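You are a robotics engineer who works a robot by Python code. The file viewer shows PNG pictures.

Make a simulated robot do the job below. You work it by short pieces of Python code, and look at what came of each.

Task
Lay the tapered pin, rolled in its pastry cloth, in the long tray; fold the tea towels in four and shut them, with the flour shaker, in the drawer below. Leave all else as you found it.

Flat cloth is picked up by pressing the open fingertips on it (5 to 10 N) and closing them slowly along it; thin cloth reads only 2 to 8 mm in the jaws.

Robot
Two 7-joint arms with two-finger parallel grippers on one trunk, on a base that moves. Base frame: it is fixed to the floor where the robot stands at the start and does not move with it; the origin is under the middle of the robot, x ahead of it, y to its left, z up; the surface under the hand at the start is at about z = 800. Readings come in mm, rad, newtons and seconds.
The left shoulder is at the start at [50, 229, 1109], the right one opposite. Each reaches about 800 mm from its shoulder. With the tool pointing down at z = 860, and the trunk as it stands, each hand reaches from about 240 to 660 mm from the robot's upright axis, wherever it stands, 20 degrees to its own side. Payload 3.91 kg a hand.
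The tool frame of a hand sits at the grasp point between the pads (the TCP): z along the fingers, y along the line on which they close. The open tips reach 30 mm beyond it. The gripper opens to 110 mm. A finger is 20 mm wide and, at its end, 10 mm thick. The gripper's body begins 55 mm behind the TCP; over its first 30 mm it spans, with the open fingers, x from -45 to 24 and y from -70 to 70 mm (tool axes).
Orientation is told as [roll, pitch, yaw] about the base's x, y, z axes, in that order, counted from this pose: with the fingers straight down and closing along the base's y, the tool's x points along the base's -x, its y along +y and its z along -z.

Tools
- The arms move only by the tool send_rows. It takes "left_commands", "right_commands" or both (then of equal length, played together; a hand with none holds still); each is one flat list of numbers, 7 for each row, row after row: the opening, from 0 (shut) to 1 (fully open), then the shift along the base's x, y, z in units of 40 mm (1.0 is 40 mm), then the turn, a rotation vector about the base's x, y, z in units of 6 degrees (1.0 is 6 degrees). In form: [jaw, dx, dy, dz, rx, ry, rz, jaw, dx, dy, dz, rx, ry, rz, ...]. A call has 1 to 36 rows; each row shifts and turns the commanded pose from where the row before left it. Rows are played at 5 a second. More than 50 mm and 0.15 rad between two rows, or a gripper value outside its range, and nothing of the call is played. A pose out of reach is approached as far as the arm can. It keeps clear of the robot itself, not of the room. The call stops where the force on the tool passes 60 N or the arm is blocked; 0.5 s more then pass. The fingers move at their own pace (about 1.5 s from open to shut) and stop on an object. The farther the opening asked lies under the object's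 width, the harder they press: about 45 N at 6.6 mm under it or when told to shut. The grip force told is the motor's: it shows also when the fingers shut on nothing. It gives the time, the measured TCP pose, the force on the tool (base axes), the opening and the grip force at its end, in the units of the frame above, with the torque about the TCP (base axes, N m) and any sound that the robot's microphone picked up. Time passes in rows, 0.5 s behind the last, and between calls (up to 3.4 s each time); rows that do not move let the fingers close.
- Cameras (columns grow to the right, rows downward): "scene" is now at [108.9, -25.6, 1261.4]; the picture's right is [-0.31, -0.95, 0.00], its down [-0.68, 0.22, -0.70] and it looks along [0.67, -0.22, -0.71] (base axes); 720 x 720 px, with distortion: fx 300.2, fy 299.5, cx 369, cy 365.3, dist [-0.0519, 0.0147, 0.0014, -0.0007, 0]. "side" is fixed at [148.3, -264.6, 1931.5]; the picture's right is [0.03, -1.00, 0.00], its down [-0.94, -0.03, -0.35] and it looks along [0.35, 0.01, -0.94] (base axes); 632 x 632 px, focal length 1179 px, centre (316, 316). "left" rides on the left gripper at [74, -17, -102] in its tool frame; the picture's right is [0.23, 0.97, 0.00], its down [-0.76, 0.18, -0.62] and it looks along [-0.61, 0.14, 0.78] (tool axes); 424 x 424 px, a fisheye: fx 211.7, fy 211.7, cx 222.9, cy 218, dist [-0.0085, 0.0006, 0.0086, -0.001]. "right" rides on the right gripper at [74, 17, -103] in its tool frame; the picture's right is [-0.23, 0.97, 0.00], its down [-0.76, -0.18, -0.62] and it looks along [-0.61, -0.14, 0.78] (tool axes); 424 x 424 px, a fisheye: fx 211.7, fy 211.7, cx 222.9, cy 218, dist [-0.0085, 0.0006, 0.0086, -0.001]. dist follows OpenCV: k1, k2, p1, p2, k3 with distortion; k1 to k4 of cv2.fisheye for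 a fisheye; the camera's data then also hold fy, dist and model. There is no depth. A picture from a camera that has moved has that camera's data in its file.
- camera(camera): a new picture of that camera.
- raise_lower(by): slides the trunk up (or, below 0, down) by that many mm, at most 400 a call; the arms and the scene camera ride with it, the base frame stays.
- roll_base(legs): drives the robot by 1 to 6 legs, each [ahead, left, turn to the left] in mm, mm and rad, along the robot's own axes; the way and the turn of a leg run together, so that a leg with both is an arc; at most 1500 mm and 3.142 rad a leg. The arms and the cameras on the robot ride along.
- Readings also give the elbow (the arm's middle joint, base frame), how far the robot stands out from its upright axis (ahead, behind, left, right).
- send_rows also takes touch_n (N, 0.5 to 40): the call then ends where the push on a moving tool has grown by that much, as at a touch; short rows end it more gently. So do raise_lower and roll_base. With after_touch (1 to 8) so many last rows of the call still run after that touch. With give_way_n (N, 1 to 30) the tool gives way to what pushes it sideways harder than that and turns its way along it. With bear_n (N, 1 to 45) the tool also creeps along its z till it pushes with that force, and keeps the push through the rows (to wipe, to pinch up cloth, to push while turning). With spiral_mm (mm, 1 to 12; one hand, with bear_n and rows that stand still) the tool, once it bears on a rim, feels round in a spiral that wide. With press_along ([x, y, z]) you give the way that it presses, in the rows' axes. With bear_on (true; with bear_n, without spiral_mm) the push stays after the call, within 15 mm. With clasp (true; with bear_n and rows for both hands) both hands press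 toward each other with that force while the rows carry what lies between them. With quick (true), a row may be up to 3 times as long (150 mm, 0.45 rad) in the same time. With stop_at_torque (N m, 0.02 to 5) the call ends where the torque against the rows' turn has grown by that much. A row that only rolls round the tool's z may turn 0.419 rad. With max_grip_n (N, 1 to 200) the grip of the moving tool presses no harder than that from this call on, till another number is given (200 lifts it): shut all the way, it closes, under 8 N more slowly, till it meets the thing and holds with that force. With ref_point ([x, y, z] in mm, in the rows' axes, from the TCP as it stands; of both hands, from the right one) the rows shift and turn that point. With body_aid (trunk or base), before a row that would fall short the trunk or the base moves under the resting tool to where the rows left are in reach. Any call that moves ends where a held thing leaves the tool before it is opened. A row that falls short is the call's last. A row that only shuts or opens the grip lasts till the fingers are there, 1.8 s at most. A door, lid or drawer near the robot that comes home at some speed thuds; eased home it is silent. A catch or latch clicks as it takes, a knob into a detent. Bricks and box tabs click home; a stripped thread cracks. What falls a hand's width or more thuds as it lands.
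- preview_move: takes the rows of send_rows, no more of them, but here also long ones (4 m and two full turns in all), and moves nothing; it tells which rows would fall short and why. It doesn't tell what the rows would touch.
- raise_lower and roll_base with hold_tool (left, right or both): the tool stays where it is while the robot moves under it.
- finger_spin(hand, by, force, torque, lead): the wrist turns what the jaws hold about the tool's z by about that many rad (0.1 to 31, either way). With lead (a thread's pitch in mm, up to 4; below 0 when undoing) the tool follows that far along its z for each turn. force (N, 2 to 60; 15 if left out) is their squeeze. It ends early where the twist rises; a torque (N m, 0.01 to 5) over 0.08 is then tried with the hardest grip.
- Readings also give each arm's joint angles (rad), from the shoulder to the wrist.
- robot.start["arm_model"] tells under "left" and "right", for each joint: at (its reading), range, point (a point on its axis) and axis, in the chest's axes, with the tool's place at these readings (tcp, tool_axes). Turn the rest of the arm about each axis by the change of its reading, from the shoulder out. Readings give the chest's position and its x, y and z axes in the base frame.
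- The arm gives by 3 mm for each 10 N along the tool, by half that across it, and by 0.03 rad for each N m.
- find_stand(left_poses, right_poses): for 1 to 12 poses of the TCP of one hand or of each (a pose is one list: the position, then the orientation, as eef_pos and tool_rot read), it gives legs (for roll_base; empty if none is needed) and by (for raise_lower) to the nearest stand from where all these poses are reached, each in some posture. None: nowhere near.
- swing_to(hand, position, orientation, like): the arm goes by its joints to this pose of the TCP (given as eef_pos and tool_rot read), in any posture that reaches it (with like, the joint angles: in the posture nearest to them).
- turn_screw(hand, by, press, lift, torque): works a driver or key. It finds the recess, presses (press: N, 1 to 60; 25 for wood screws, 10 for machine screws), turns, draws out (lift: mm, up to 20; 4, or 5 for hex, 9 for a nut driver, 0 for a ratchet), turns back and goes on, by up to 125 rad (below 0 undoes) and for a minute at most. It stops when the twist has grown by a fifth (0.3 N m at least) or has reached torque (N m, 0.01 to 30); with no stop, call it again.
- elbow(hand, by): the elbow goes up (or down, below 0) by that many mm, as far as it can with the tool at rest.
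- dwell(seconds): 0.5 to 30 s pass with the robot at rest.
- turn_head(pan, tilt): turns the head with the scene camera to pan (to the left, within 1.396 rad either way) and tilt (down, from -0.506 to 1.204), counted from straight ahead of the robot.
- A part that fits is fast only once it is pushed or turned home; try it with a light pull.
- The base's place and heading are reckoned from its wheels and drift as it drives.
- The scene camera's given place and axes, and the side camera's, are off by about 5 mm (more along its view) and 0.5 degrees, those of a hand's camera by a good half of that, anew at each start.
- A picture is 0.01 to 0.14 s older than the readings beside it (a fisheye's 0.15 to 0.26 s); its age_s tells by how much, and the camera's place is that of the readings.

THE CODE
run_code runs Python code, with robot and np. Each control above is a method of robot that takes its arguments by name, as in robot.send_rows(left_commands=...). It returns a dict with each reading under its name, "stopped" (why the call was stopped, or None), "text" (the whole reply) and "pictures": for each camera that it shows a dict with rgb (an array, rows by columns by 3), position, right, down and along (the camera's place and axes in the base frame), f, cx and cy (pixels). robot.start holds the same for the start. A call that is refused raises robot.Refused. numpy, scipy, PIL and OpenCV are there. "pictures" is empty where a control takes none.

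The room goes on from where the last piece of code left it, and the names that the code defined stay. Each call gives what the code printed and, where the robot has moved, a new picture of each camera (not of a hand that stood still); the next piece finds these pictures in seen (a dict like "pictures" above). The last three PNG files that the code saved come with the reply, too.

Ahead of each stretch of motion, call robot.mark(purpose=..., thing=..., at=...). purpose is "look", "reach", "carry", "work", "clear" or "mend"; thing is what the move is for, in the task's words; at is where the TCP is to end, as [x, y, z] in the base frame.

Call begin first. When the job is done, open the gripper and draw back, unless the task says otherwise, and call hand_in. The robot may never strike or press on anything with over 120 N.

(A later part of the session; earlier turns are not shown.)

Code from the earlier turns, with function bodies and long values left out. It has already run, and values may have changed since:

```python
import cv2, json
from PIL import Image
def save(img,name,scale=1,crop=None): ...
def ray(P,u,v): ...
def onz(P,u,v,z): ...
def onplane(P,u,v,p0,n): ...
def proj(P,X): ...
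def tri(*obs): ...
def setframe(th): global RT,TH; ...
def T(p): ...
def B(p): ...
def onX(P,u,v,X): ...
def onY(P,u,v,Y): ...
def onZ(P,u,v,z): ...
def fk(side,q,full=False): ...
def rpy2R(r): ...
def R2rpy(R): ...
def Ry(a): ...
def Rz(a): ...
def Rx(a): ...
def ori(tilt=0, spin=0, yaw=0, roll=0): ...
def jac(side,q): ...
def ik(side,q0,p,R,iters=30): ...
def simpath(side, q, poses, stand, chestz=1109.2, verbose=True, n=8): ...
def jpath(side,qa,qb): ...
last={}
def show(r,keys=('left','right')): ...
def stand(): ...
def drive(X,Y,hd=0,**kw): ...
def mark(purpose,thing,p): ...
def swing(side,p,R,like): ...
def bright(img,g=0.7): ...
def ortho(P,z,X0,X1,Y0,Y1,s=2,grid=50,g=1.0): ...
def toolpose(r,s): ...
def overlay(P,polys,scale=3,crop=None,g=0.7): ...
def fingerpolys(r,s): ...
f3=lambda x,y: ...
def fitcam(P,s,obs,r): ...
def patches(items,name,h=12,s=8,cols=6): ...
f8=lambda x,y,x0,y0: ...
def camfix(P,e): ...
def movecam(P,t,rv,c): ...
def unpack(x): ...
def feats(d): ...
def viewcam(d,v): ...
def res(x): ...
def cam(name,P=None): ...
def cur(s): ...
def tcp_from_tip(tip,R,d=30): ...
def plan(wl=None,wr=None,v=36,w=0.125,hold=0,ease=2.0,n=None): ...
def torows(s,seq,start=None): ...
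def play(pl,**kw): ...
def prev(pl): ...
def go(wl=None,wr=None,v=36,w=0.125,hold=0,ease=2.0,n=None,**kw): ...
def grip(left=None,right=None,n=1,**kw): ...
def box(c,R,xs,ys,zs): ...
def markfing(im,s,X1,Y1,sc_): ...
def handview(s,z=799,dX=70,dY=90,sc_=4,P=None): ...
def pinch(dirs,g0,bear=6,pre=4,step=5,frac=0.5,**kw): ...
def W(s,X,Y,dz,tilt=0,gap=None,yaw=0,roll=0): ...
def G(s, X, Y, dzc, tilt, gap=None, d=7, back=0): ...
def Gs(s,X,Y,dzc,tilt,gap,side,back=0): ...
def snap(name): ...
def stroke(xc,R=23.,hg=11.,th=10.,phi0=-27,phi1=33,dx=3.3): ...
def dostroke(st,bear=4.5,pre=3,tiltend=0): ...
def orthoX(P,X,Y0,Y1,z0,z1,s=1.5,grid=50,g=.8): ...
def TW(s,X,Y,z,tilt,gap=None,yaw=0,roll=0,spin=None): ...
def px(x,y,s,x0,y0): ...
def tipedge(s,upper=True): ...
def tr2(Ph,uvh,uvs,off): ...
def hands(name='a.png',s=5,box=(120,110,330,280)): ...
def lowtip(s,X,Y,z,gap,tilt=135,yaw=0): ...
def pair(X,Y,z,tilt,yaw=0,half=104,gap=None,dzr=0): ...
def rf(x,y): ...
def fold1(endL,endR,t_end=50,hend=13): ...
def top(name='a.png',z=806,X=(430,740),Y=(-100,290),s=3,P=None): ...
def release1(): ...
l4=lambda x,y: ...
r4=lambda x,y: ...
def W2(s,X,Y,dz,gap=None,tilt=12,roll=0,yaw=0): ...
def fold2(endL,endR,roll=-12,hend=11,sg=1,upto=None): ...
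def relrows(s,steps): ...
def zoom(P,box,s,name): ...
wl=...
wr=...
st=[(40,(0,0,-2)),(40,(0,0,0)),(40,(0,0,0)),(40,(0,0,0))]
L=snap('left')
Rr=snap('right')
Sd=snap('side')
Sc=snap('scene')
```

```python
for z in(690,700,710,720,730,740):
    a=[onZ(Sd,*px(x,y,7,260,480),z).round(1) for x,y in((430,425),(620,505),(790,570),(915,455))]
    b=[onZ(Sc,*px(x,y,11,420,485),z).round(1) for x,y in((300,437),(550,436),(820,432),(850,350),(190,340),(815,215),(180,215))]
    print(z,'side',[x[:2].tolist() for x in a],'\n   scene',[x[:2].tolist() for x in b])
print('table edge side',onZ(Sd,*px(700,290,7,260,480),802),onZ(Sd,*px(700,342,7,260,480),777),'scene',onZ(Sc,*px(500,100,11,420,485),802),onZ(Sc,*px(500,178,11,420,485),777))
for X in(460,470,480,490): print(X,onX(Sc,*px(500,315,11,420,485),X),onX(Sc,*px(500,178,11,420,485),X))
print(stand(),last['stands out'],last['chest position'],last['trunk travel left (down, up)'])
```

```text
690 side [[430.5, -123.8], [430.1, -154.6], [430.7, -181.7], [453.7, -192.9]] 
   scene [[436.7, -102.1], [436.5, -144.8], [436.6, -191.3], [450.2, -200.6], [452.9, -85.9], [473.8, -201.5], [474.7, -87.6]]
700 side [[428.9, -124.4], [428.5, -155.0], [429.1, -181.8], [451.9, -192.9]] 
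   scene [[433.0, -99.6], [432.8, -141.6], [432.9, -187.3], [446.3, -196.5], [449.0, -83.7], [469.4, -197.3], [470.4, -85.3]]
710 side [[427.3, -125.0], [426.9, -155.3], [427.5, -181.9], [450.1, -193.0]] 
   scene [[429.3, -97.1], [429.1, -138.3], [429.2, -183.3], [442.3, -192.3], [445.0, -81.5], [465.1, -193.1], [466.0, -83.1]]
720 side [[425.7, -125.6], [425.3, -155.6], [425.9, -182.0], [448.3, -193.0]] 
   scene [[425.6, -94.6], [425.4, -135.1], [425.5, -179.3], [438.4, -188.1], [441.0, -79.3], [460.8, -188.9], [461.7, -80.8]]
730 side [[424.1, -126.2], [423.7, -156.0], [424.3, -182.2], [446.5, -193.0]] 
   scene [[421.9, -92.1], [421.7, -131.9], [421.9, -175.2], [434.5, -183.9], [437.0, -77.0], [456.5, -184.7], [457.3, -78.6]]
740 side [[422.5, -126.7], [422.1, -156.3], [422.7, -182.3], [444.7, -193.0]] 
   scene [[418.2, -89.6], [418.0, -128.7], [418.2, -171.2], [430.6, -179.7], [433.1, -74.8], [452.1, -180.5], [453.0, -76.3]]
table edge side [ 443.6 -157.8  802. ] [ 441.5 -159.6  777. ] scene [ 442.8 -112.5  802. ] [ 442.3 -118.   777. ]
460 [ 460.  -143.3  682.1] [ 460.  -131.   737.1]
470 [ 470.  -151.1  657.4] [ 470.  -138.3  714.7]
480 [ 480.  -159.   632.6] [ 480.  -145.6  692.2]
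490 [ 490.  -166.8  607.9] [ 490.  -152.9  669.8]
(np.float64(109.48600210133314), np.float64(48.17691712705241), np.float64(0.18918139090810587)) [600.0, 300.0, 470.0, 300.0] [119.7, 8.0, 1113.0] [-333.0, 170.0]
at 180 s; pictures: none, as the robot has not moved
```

```python
def HB(X,tilt,gap=None,d=16,Y=-135,z=712,back=0):
    R=ori(tilt,90); return (np.array([X,Y,z])-(30-d+back)*R[:,2],R,gap)
def prevw(s,ws):
    rows=torows(s,[(p,R,(g or 30)/110.) for p,R,g in ws]); r=robot.preview_move(**{s+'_commands':[x for row in rows for x in row]}); print(r['text'])
for Xs in(50,70,90):
    o=109.5-Xs
    ws=[W2('right',502+o,245,60,40),TW('right',420+o,40,860,35,40,spin=45),TW('right',385+o,-120,790,55,34,spin=85),HB(427+o,60,34,back=50),HB(427+o,60,34),HB(377+o,50),HB(327+o,30),HB(277+o,10),HB(227+o,-5),HB(200+o,-10)]
    print(Xs); prevw('right',ws)
    simpath('right',np.array(last['right_joint angles']),[(p,R) for p,R,g in ws],stand(),1113)
```

```text
50
right hand would fall short: row 1, 9, 10 (row 1: the arm would meet the other arm; short by 10.0 mm and 0.017 rad; no clear posture reaches the last pose from here; it does with the base 0.0 mm ahead and 100.0 to the left; with body_aid the robot looks for a place from which the rows are in reach)
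[555. 245. 889.] q [1.43, -0.38, -1.52, 0.99, 1.2, -1.54, 1.38] err 0.3 jump 0.11 elbow [ 437.  -46. 1074.] wrist [ 516.  244. 1075.]
[462.  40. 885.] q [1.63, 0.21, -1.89, 2.24, 0.89, -1.6, 1.33] err 0.0 jump 0.21 elbow [ 468. -225. 1124.] wrist [ 353.   40. 1040.]
[ 420. -120.  807.] q [1.42, 0.55, -2.55, 2.49, -0.14, -1.81, 0.85] err 2.8 jump 0.25 elbow [ 425. -332. 1055.] wrist [ 265. -119.  915.]
[ 431. -135.  744.] q [1.16, 0.67, -2.47, 2.26, -0.43, -1.71, 0.69] err 0.0 jump 0.04 elbow [ 385. -362.  997.] wrist [ 267. -135.  839.]
[ 474. -135.  719.] q [1.05, 0.74, -2.27, 2.1, -0.45, -1.5, 0.59] err 0.0 jump 0.03 elbow [ 362. -378.  983.] wrist [ 310. -135.  814.]
[ 426. -135.  721.] q [0.95, 0.84, -2.16, 2.25, -0.36, -1.48, 0.45] err 0.0 jump 0.02 elbow [ 332. -400.  976.] wrist [ 280. -135.  843.]
[ 380. -135.  724.] q [0.95, 0.92, -2.05, 2.39, 0.03, -1.41, 0.28] err 0.0 jump 0.05 elbow [ 319. -417.  988.] wrist [ 285. -135.  889.]
[ 334. -135.  726.] q [0.97, 0.96, -1.95, 2.43, 0.48, -1.36, 0.13] err 0.0 jump 0.06 elbow [ 316. -423.  997.] wrist [ 301. -135.  913.]
[ 288. -135.  726.] q [0.94, 0.97, -1.91, 2.43, 0.76, -1.35, 0.05] err 0.0 jump 0.04 elbow [ 312. -425.  995.] wrist [ 304. -135.  915.]
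[ 262. -135.  726.] q [0.89, 0.97, -1.89, 2.45, 0.81, -1.36, 0.04] err 0.0 jump 0.01 elbow [ 305. -426.  989.] wrist [ 295. -135.  913.]
70
right hand would fall short: row 3, 4, 9, 10 (row 3: joint 4 at its end (1 is at the shoulder); short by 60.0 mm and 0.244 rad; no clear posture reaches the last pose from here; it does with the base 0.0 mm ahead and 100.0 to the left; with body_aid the robot looks for a place from which the rows are in reach)
[535. 245. 889.] q [1.36, -0.37, -1.45, 1.08, 1.1, -1.62, 1.42] err 0.0 jump 0.03 elbow [ 436.  -49. 1057.] wrist [ 496.  245. 1075.]
[442.  40. 885.] q [1.57, 0.19, -1.85, 2.29, 0.86, -1.69, 1.36] err 0.0 jump 0.20 elbow [ 468. -220. 1107.] wrist [ 333.   40. 1040.]
[ 400. -120.  807.] q [1.33, 0.53, -2.55, 2.49, -0.19, -1.89, 0.85] err 11.0 jump 0.28 elbow [ 423. -326. 1032.] wrist [ 247. -117.  907.]
[ 411. -135.  744.] q [1.09, 0.68, -2.47, 2.28, -0.49, -1.76, 0.66] err 1.6 jump 0.04 elbow [ 375. -365.  984.] wrist [ 247. -135.  839.]
[ 454. -135.  719.] q [0.99, 0.76, -2.25, 2.14, -0.5, -1.54, 0.57] err 0.0 jump 0.03 elbow [ 351. -382.  973.] wrist [ 290. -135.  814.]
[ 406. -135.  721.] q [0.88, 0.85, -2.15, 2.28, -0.42, -1.52, 0.43] err 0.0 jump 0.02 elbow [ 320. -403.  966.] wrist [ 260. -135.  843.]
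[ 360. -135.  724.] q [0.87, 0.94, -2.03, 2.42, -0.04, -1.45, 0.27] err 0.0 jump 0.05 elbow [ 306. -419.  978.] wrist [ 265. -135.  889.]
[ 314. -135.  726.] q [0.89, 0.97, -1.93, 2.47, 0.41, -1.4, 0.15] err 0.0 jump 0.06 elbow [ 304. -425.  987.] wrist [ 281. -135.  913.]
[ 268. -135.  726.] q [0.86, 0.98, -1.89, 2.47, 0.68, -1.38, 0.08] err 0.0 jump 0.04 elbow [ 300. -427.  985.] wrist [ 284. -135.  915.]
[ 242. -135.  726.] q [0.81, 0.98, -1.88, 2.48, 0.73, -1.39, 0.07] err 0.0 jump 0.01 elbow [ 293. -428.  979.] wrist [ 275. -135.  913.]
90
right hand would fall short: row 3, 4, 5, 6, 7, 8, 9, 10 (row 3: the arm would meet the robot's body; short by 100.0 mm and 0.419 rad; no clear posture reaches the last pose from here; it does with the base 0.0 mm ahead and 100.0 to the left; with body_aid the robot looks for a place from which the rows are in reach)
[515. 245. 889.] q [1.35, -0.36, -1.46, 1.17, 1.1, -1.64, 1.49] err 0.0 jump 0.02 elbow [ 437.  -52. 1054.] wrist [ 476.  245. 1075.]
[422.  40. 885.] q [1.58, 0.15, -1.87, 2.33, 0.88, -1.72, 1.44] err 0.0 jump 0.18 elbow [ 470. -207. 1110.] wrist [ 313.   40. 1040.]
[ 380. -120.  807.] q [1.24, 0.51, -2.55, 2.49, -0.26, -1.97, 0.83] err 17.3 jump 0.31 elbow [ 417. -321. 1008.] wrist [ 226. -114.  900.]
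[ 391. -135.  744.] q [1.01, 0.7, -2.45, 2.3, -0.56, -1.8, 0.62] err 7.1 jump 0.05 elbow [ 361. -370.  970.] wrist [ 227. -135.  839.]
[ 434. -135.  719.] q [0.92, 0.78, -2.23, 2.16, -0.56, -1.57, 0.54] err 0.0 jump 0.03 elbow [ 337. -388.  963.] wrist [ 270. -135.  814.]
[ 386. -135.  721.] q [0.79, 0.87, -2.13, 2.3, -0.49, -1.55, 0.41] err 0.0 jump 0.02 elbow [ 305. -406.  956.] wrist [ 240. -135.  843.]
[ 340. -135.  724.] q [0.77, 0.95, -2.01, 2.45, -0.11, -1.49, 0.26] err 0.0 jump 0.05 elbow [ 291. -422.  967.] wrist [ 245. -135.  889.]
[ 294. -135.  726.] q [0.78, 0.98, -1.89, 2.49, 0.33, -1.44, 0.15] err 3.5 jump 0.06 elbow [ 289. -427.  974.] wrist [ 263. -134.  910.]
[ 248. -135.  726.] q [0.73, 0.99, -1.82, 2.49, 0.61, -1.43, 0.07] err 5.0 jump 0.04 elbow [ 282. -428.  970.] wrist [ 267. -134.  912.]
[ 222. -135.  726.] q [0.66, 0.99, -1.8, 2.49, 0.66, -1.44, 0.05] err 5.5 jump 0.01 elbow [ 272. -429.  963.] wrist [ 259. -133.  908.]
at 180 s; pictures: scene, side
```

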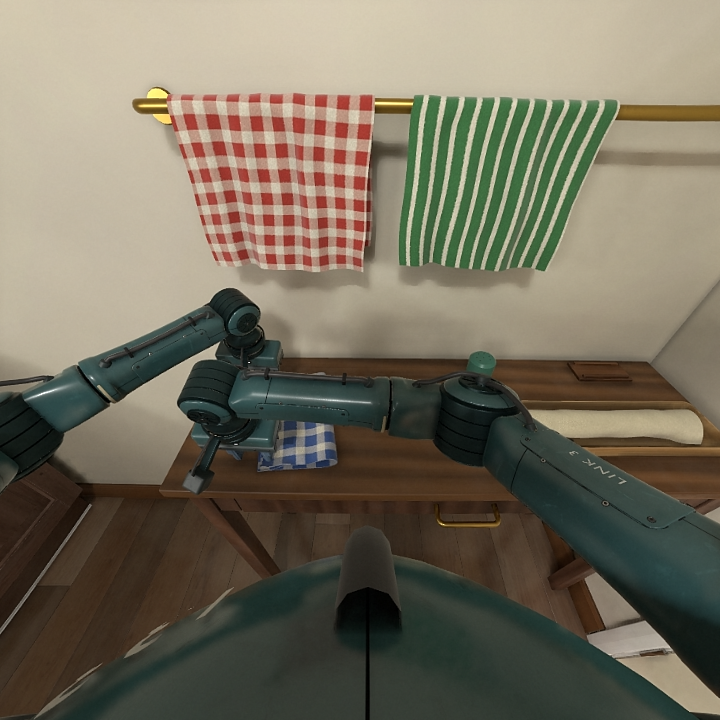

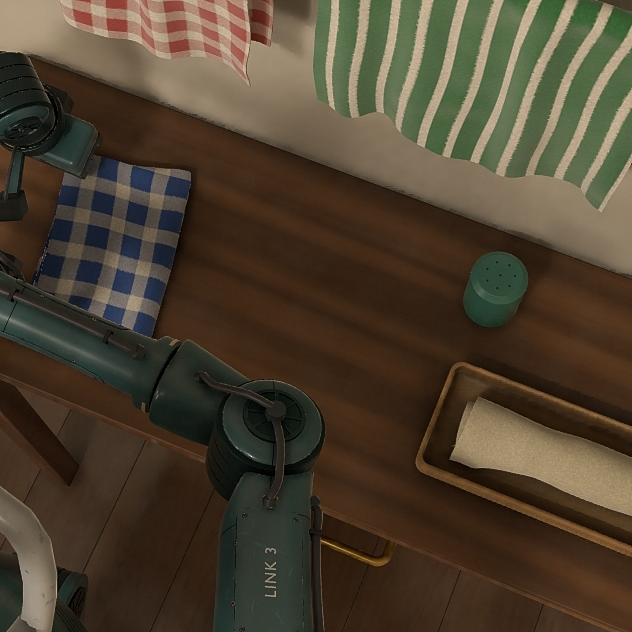

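```python
mark('reach','blue tea towel (to slide it to the edge); drawer handle',[560,180,845])
wl=[W2('left',680,275,35,40,roll=3),TW('left',668,252,862,10,44,spin=-22),TW('left',600,196,850,4,50,spin=-70),TW('left',562,180,822,0,50)]
wr=[W2('right',502,249,35,40,roll=4),TW('right',492,95,868,15,36,spin=30),TW('right',492,-65,868,22,34,spin=70),TW('right',495,-135,860,25,34)]
pl=plan(wl,wr,v=36,ease=2); prev(pl)
r=play(pl)
top('a.png',808,(430,740),(40,300),3,snap('side'))
```

```text
preview 17 rows: every row is in reach
t 183.4 stopped: None
left tcp [562.9 180.5 848.8] tip [563.1 180.7 818.8] z [0.01, 0.01, -1.0] F [ 0.4 -0.4  0.5] gap 49.6 grip 0.1 q [1.19, 0.6, -1.32, 1.76, 1.26, -1.66, -0.47] elb [ 409.  438. 1020.]
right tcp [ 482.8 -134.4  884. ] tip [ 495.6 -134.5  856.8] z [0.42, -0.0, -0.91] F [-0.4  0.2  0.3] gap 33.3 grip 0.1 q [1.43, 0.99, -1.67, 2.42, 0.92, -1.44, -0.07] elb [ 345. -428. 1086.]
  >> left joints allow a turn about the tool's z of: [2.443, -3.665]
  >> right joints allow a turn about the tool's z of: [3.665, -3.316]
at 183 s; pictures: scene, right, left, side, a.png
```

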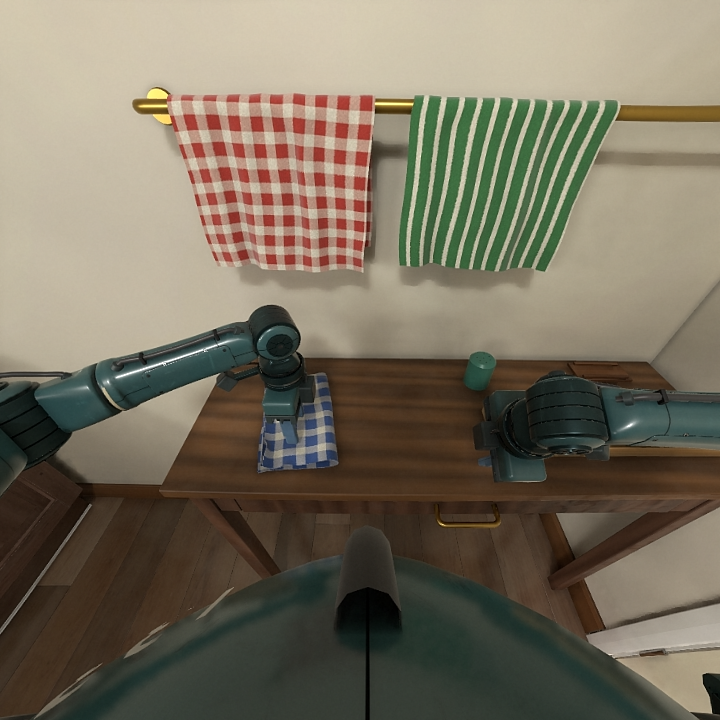

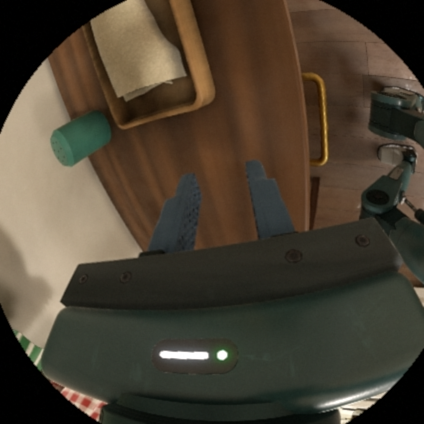

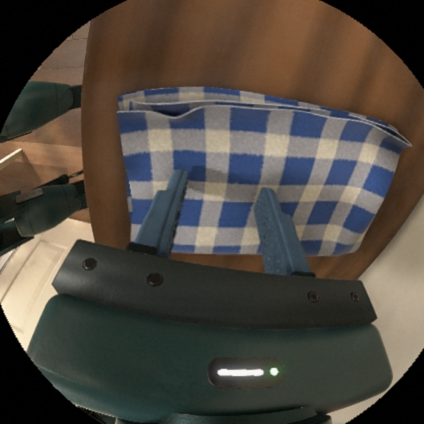

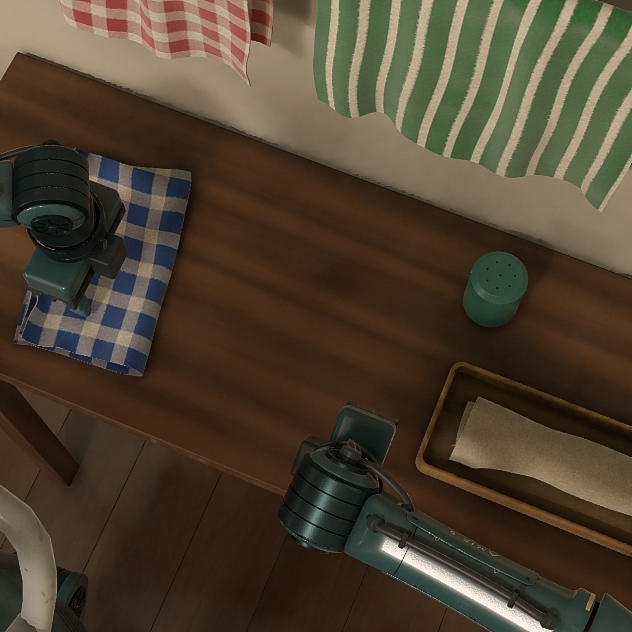

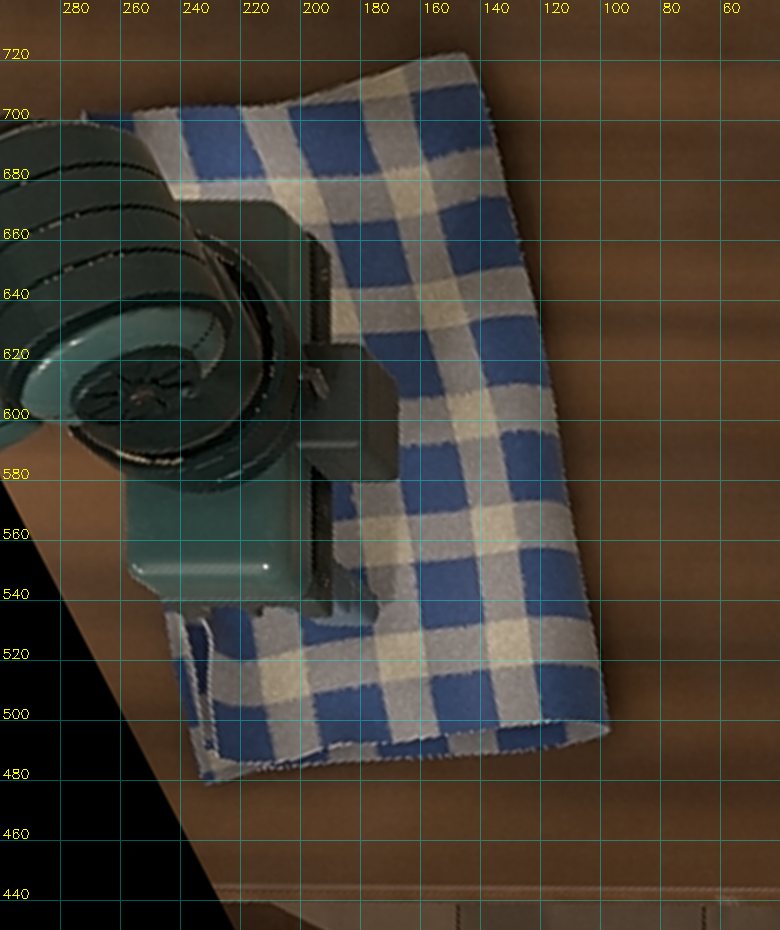

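```python
mark('work','slide blue tea towel to the table edge',[488,180,838])
r=go([TW('left',563,180,809,0,50)],v=5,ease=1,touch_n=3)
p,R=cur('left'); zt=(p+30*R[:,2])[2]
r=go([TW('left',488,180,zt,0,50,yaw=-8)],v=12,ease=1.5,bear_n=3)
top('a.png',808,(390,700),(40,300),3,snap('side'))
```

```text
t 184.3 stopped: None
left tcp [562.9 179.4 840.1] tip [562.9 179.6 810.1] z [-0.0, 0.0, -1.0] F [ 0.2 -0.2  0.3] gap 49.6 grip 0.0 q [1.18, 0.59, -1.33, 1.74, 1.25, -1.64, -0.48] elb [ 408.  436. 1016.]
  >> left joints allow a turn about the tool's z of: [2.443, -3.665]
t 186.4 stopped: None
left tcp [487.8 180.3 837.4] tip [487.7 180.4 807.4] z [-0.0, 0.0, -1.0] F [ 1.2 -0.4  2.9] gap 49.6 grip 0.1 q [1.12, 0.69, -1.35, 2.04, 1.23, -1.66, -0.42] elb [ 386.  463. 1009.]
  >> left joints allow a turn about the tool's z of: [2.618, -3.491]
at 186 s; pictures: scene, left, side, a.png
```

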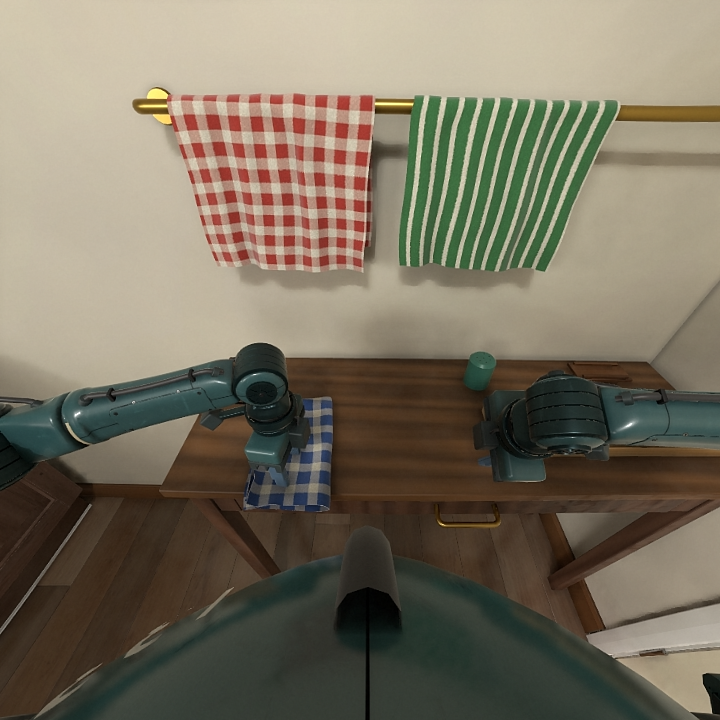

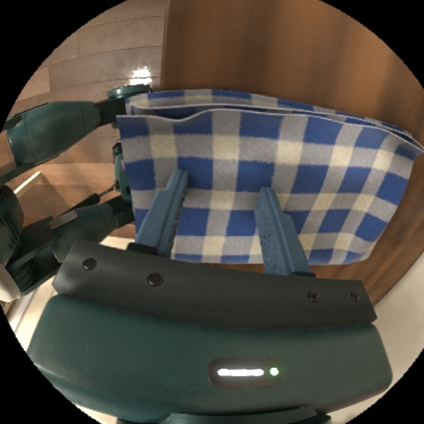

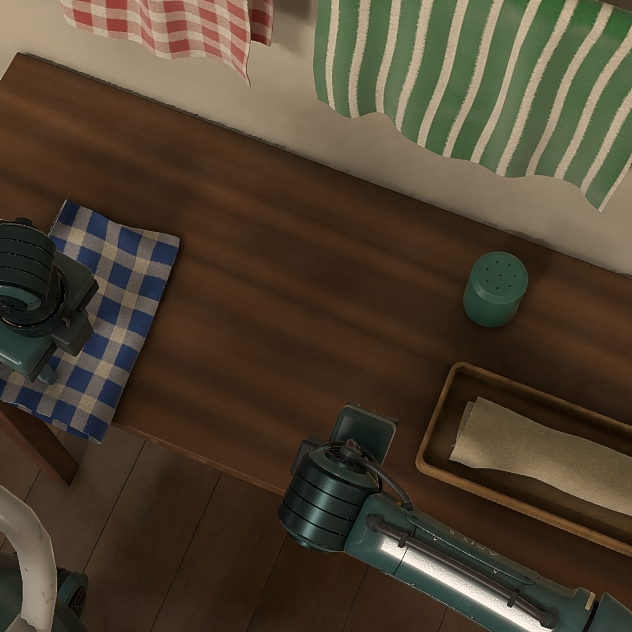

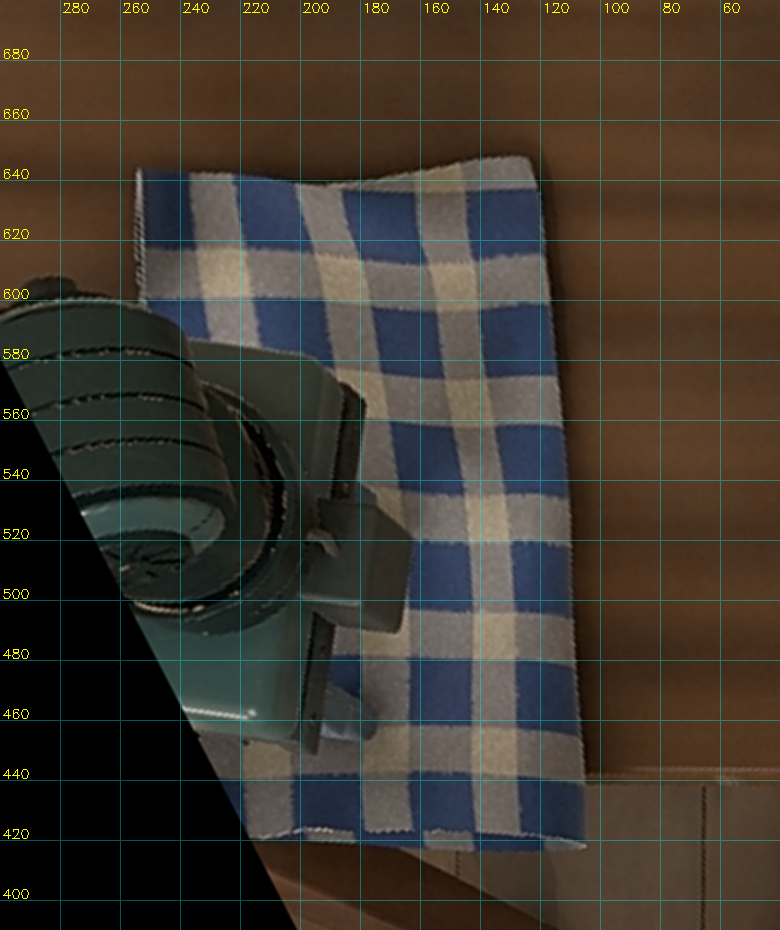

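```python
r=go([TW('left',481,180,807.4,0,50,yaw=-9),TW('left',481,180,822,2,50,yaw=-9),TW('left',498,178,858,22,36,yaw=-3)],v=12,ease=1.2)
mark('reach','drawer handle',[415,-135,719])
r=show(drive(0,48,0)); print(stand())
Sc=snap('scene'); Sd=snap('side'); Rr=snap('right')
zoom(Rr,(150,20,400,260),4,'a.png'); zoom(Sc,(380,420,520,500),8,'b.png')
```

```text
t 188.0 stopped: None
left tcp [487.  178.1 885.1] tip [498.3 177.3 857.3] z [0.38, -0.03, -0.93] F [ 0.2 -0.3  0.6] gap 36.3 grip 0.0 q [1.15, 0.76, -1.34, 2.33, 0.91, -1.67, -0.16] elb [ 377.  479. 1020.]
  >> left joints allow a turn about the tool's z of: [3.316, -3.491]
t 189.4 stopped: None
left tcp [377.3 177.5 884.9] tip [388.6 176.7 857.1] z [0.38, -0.03, -0.93] F [ 0.5 -0.1  0.7] gap 36.3 grip 0.1 q [1.15, 0.76, -1.34, 2.33, 0.91, -1.67, -0.16] elb [ 269.  478. 1020.]
right tcp [ 372.8 -134.5  884.3] tip [ 385.6 -134.6  857.2] z [0.43, -0.0, -0.9] F [-0.2  0.2 -0.1] gap 33.3 grip 0.1 q [1.43, 0.99, -1.67, 2.42, 0.92, -1.44, -0.07] elb [ 235. -428. 1086.]
(np.float64(-1.9627485672668152), np.float64(50.559347484532395), np.float64(-0.15459328617038837))
at 189 s; pictures: scene, right, left, side, a.png, b.png
```

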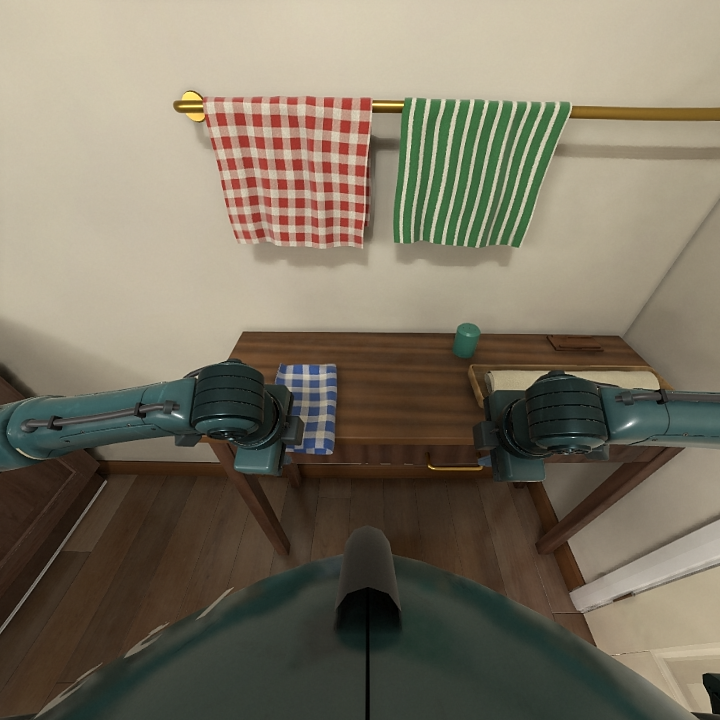

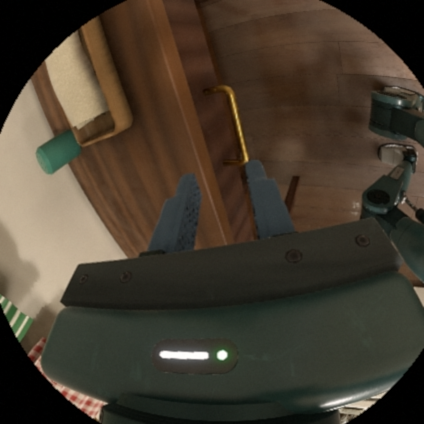

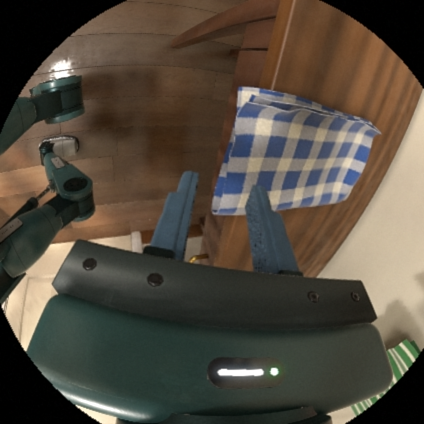

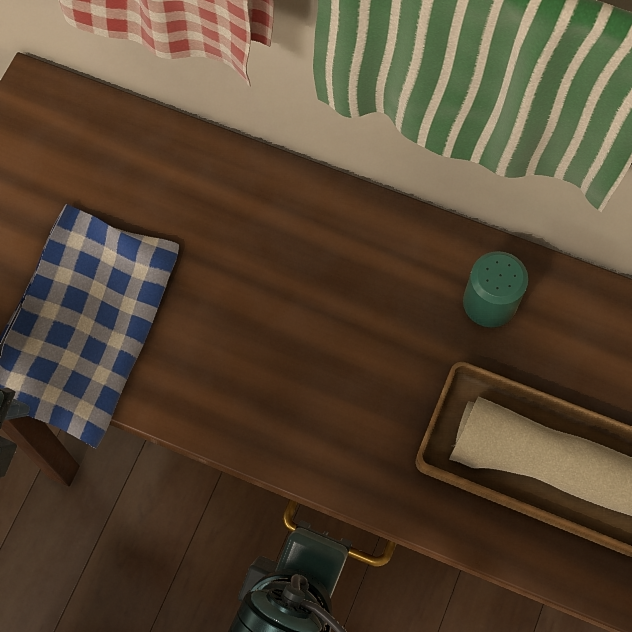

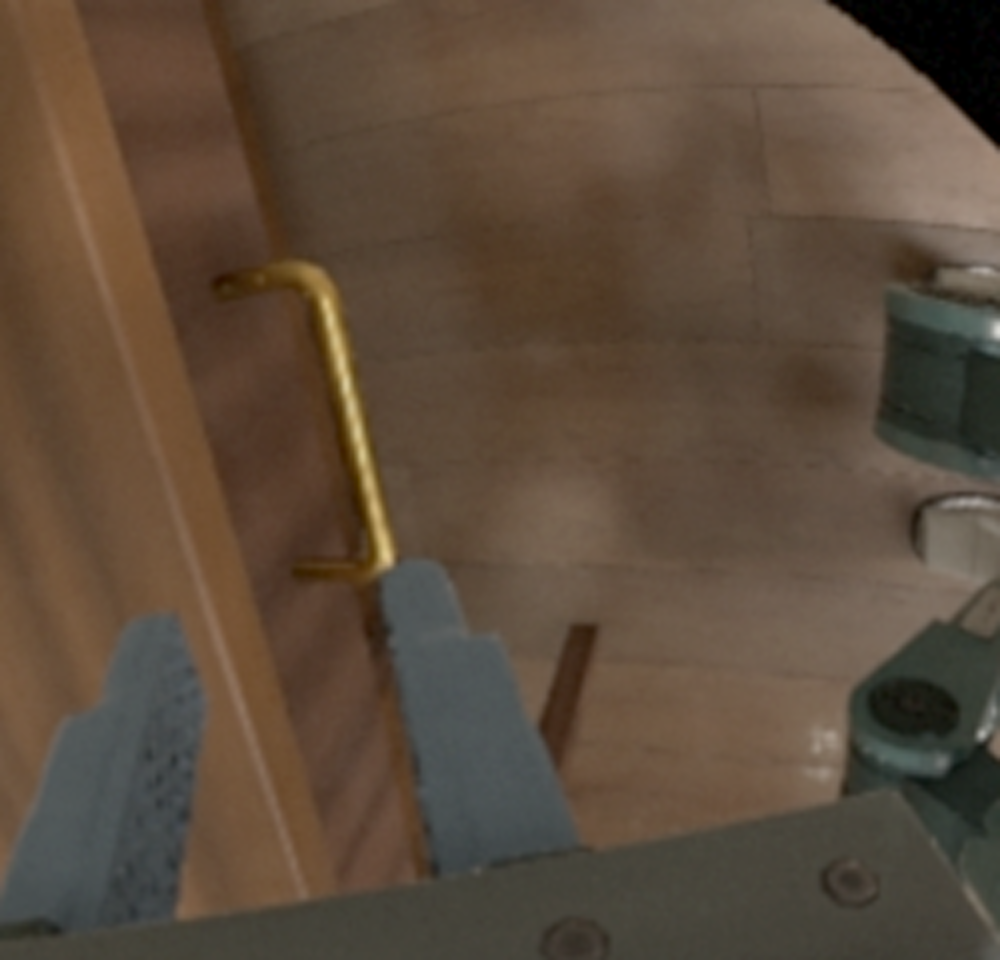

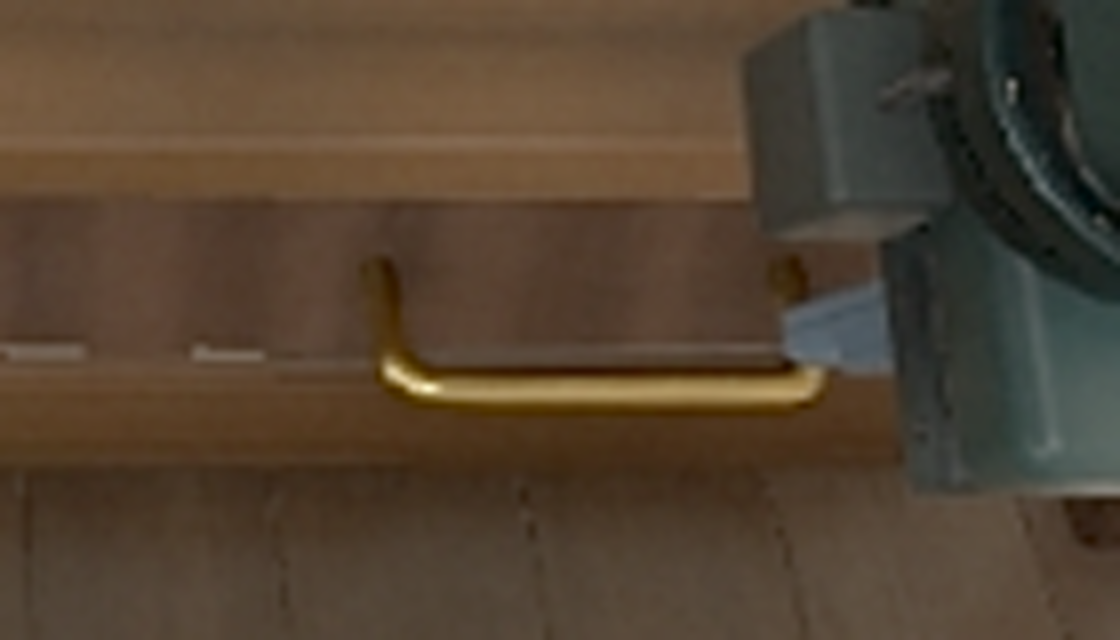

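```python
for z in(700,710,720,730):
    a=[onZ(Rr,*px(x,y,4,150,20),z).round(1) for x,y in((325,310),(355,430),(380,545),(218,288),(297,570),(280,275),(340,571))]
    b=[onZ(Sc,*px(x,y,8,380,420),z).round(1) for x,y in((450,389),(600,389),(780,389),(380,268),(786,268),(386,320))]
    print(z,'right',[x[:2].tolist() for x in a],'\n   scene',[x[:2].tolist() for x in b])
print('table edge R',onZ(Rr,*px(170,490,4,150,20),798),onZ(Rr,*px(215,490,4,150,20),773))
ws=[HB(427,50,34,back=75),HB(427,60,34,back=40),HB(427,60,34),HB(377,55),HB(327,40),HB(277,20),HB(227,5),HB(200,-3)]
prevw('right',ws)
q=simpath('right',np.array(last['right_joint angles']),[(p,R) for p,R,g in ws],stand(),1113)
```

```text
700 right [[437.4, -172.1], [436.7, -127.4], [436.6, -81.7], [475.4, -187.5], [474.2, -71.8], [450.6, -187.3], [455.5, -71.0]] 
   scene [[436.9, -97.7], [436.7, -137.5], [436.4, -185.4], [473.4, -84.3], [472.9, -196.6], [457.4, -83.7]]
710 right [[432.9, -173.2], [432.1, -130.2], [432.0, -86.2], [469.4, -188.1], [468.3, -76.7], [445.5, -187.9], [450.3, -75.9]] 
   scene [[431.3, -95.2], [431.1, -134.3], [430.8, -181.4], [467.1, -82.1], [466.6, -192.4], [451.4, -81.5]]
720 right [[428.3, -174.4], [427.6, -133.0], [427.5, -90.7], [463.4, -188.6], [462.3, -81.5], [440.4, -188.4], [445.0, -80.8]] 
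   scene [[425.6, -92.8], [425.4, -131.1], [425.1, -177.4], [460.8, -79.8], [460.3, -188.3], [445.4, -79.2]]
730 right [[423.7, -175.5], [423.0, -135.8], [422.9, -95.2], [457.4, -189.2], [456.4, -86.4], [435.4, -189.0], [439.8, -85.7]] 
   scene [[420.0, -90.3], [419.8, -128.0], [419.5, -173.4], [454.5, -77.6], [454.1, -184.1], [439.4, -77.0]]
table edge R [ 446.8 -144.4  798. ] [ 450.5 -134.3  773. ]
every row is in reach
[ 359. -135.  769.] q [0.98, 0.93, -1.94, 2.32, -0.19, -1.4, 0.26] err 0.0 jump 0.15 elbow [ 209. -417.  996.] wrist [ 213. -135.  891.]
[ 380. -135.  739.] q [0.85, 0.87, -1.92, 2.14, -0.47, -1.37, 0.35] err 0.0 jump 0.04 elbow [ 203. -404.  967.] wrist [ 216. -135.  834.]
[ 415. -135.  719.] q [0.83, 0.83, -1.85, 2.0, -0.44, -1.26, 0.35] err 0.0 jump 0.02 elbow [ 208. -395.  958.] wrist [ 250. -135.  814.]
[ 366. -135.  720.] q [0.76, 0.89, -1.85, 2.13, -0.42, -1.32, 0.3] err 0.0 jump 0.02 elbow [ 188. -407.  956.] wrist [ 210. -135.  829.]
[ 318. -135.  723.] q [0.76, 0.94, -1.81, 2.29, -0.13, -1.35, 0.17] err 0.0 jump 0.04 elbow [ 179. -419.  966.] wrist [ 196. -135.  868.]
[ 272. -135.  725.] q [0.81, 0.98, -1.74, 2.37, 0.32, -1.36, 0.03] err 0.0 jump 0.06 elbow [ 182. -425.  980.] wrist [ 207. -135.  904.]
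[ 226. -135.  726.] q [0.82, 0.99, -1.71, 2.4, 0.62, -1.39, -0.03] err 0.0 jump 0.04 elbow [ 182. -427.  983.] wrist [ 209. -135.  915.]
[ 201. -135.  726.] q [0.81, 0.99, -1.7, 2.4, 0.77, -1.4, -0.07] err 0.0 jump 0.02 elbow [ 181. -427.  982.] wrist [ 211. -135.  916.]
at 189 s; pictures: scene, side
```

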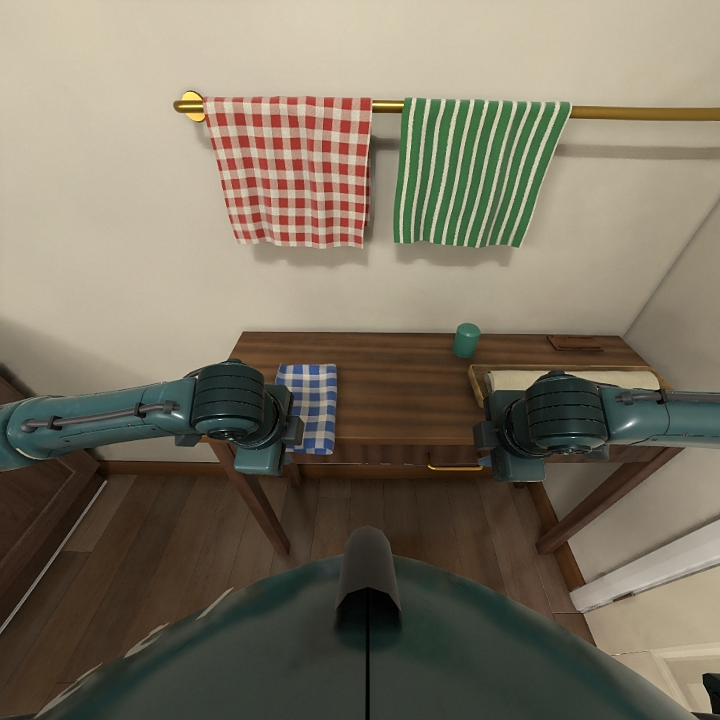

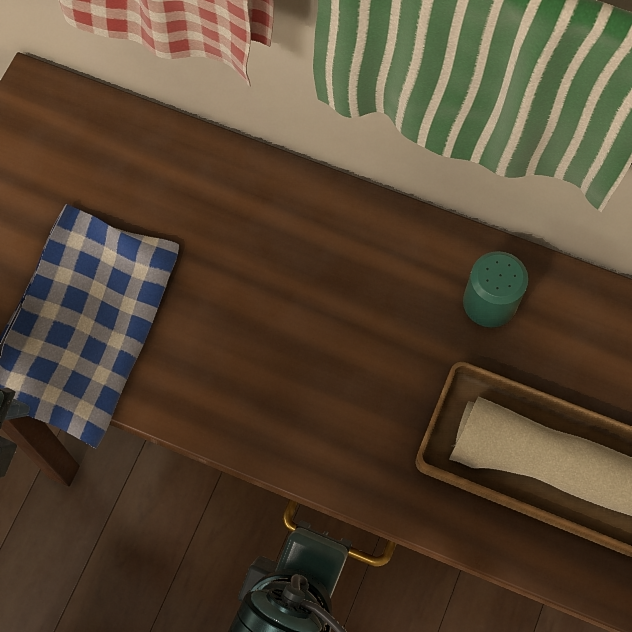

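```python
r=go(None,[HB(429,48,34,back=85,z=717),HB(429,58,34,back=36,z=717)],v=30)
Rr=snap('right')
im=bright(Rr['rgb']).copy(); im=cv2.resize(im[60:300,100:340],None,fx=4,fy=4,interpolation=cv2.INTER_CUBIC)
for Y in range(-180,-89,15):
    u,v=proj(Rr,B([429,Y,717]))[0]; cv2.circle(im,(int((u-100+.5)*4),int((v-60+.5)*4)),3,(255,0,0),-1)
Image.fromarray(im).save('a.png')
```

```text
t 191.4 stopped: None
right tcp [ 386.  -134.7  742.9] tip [ 411.4 -134.8  726.9] z [0.85, -0.0, -0.53] F [-0.4  0.3 -0.3] gap 33.3 grip 0.0 q [0.95, 0.86, -2.0, 2.15, -0.39, -1.38, 0.38] elb [ 221. -402.  981.]
  >> right joints allow a turn about the tool's z of: [4.363, -3.84]
at 191 s; pictures: scene, right, side, a.png
```

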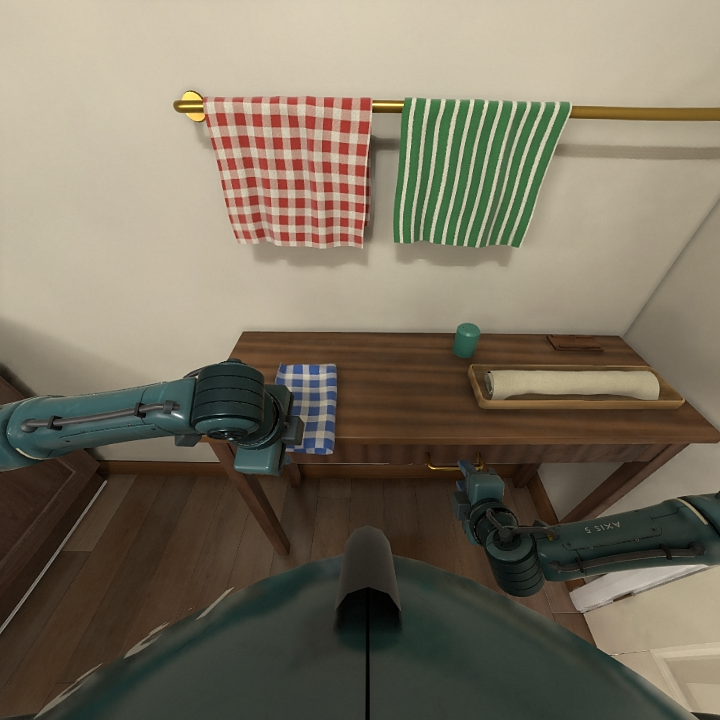

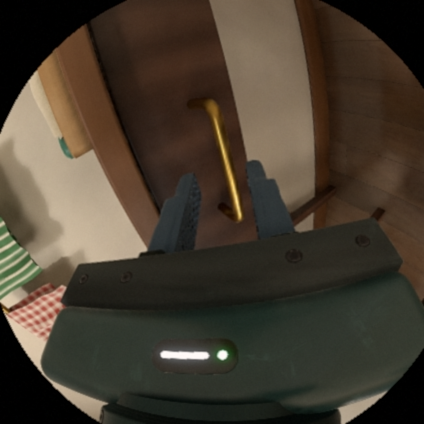

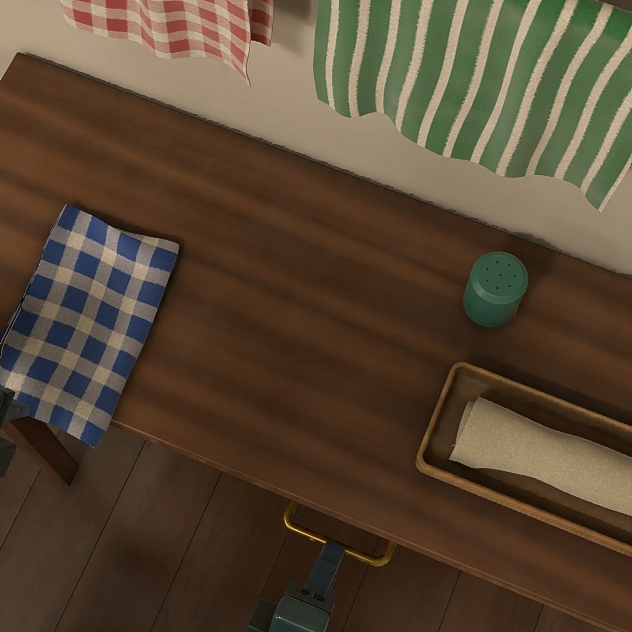

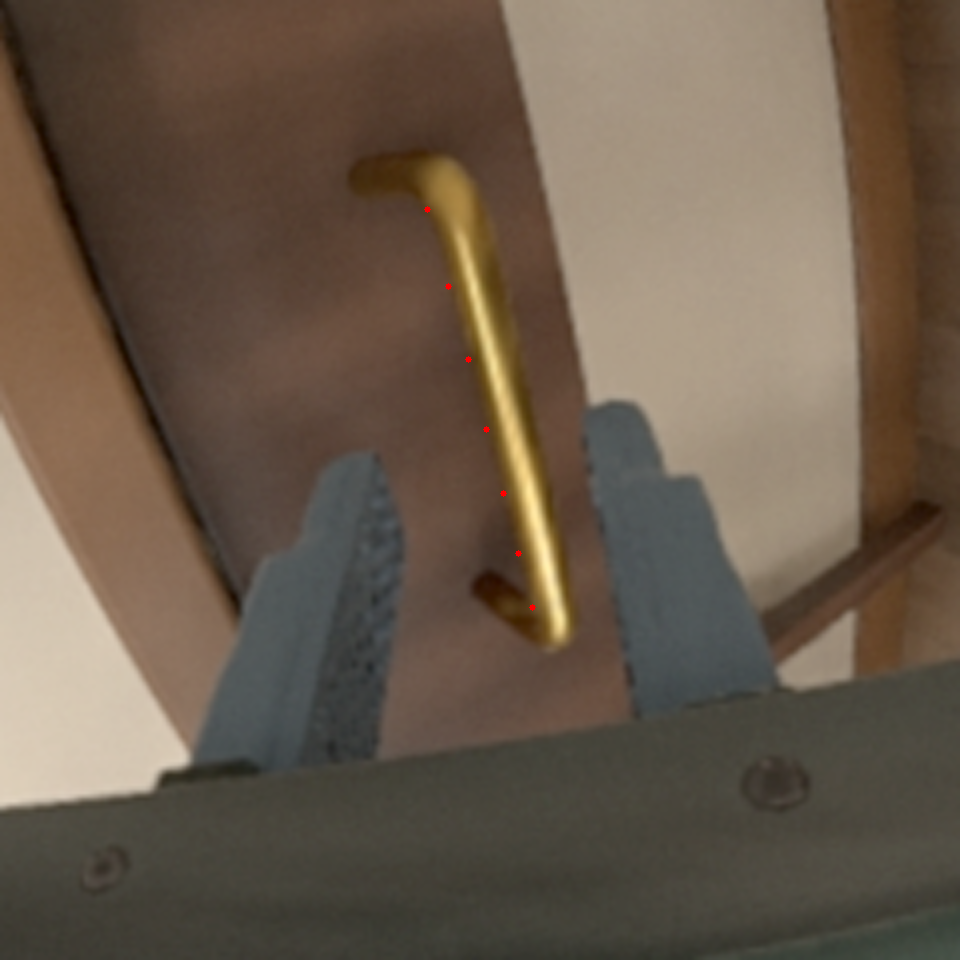

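```python
r=go(None,[HB(431,58,34,back=18,z=710.5),HB(431,58,34,z=710.5,d=17)],v=12,ease=1.2)
r=grip(None,0,n=2,max_grip_n=45)
zoom(snap('right'),(100,60,340,300),4,'a.png')
```

```text
t 192.8 stopped: None
right tcp [ 421.  -135.4  718.5] tip [ 446.4 -135.4  702.5] z [0.85, 0.0, -0.53] F [-0.5  0.2  0.2] gap 33.3 grip 0.1 q [0.95, 0.81, -1.96, 2.0, -0.36, -1.26, 0.4] elb [ 230. -392.  975.]
  >> right joints allow a turn about the tool's z of: [4.363, -3.84]
t 194.4 stopped: None
right tcp [ 420.3 -135.5  716.6] tip [ 445.8 -135.5  700.7] z [0.85, -0.0, -0.53] F [-0.1  0.8 -0.6] gap 9.6 grip 45.4 q [0.94, 0.81, -1.97, 2.0, -0.37, -1.27, 0.4] elb [ 230. -391.  973.]
  >> right joints allow a turn about the tool's z of: [4.363, -3.84]
at 194 s; pictures: scene, right, side, a.png
```

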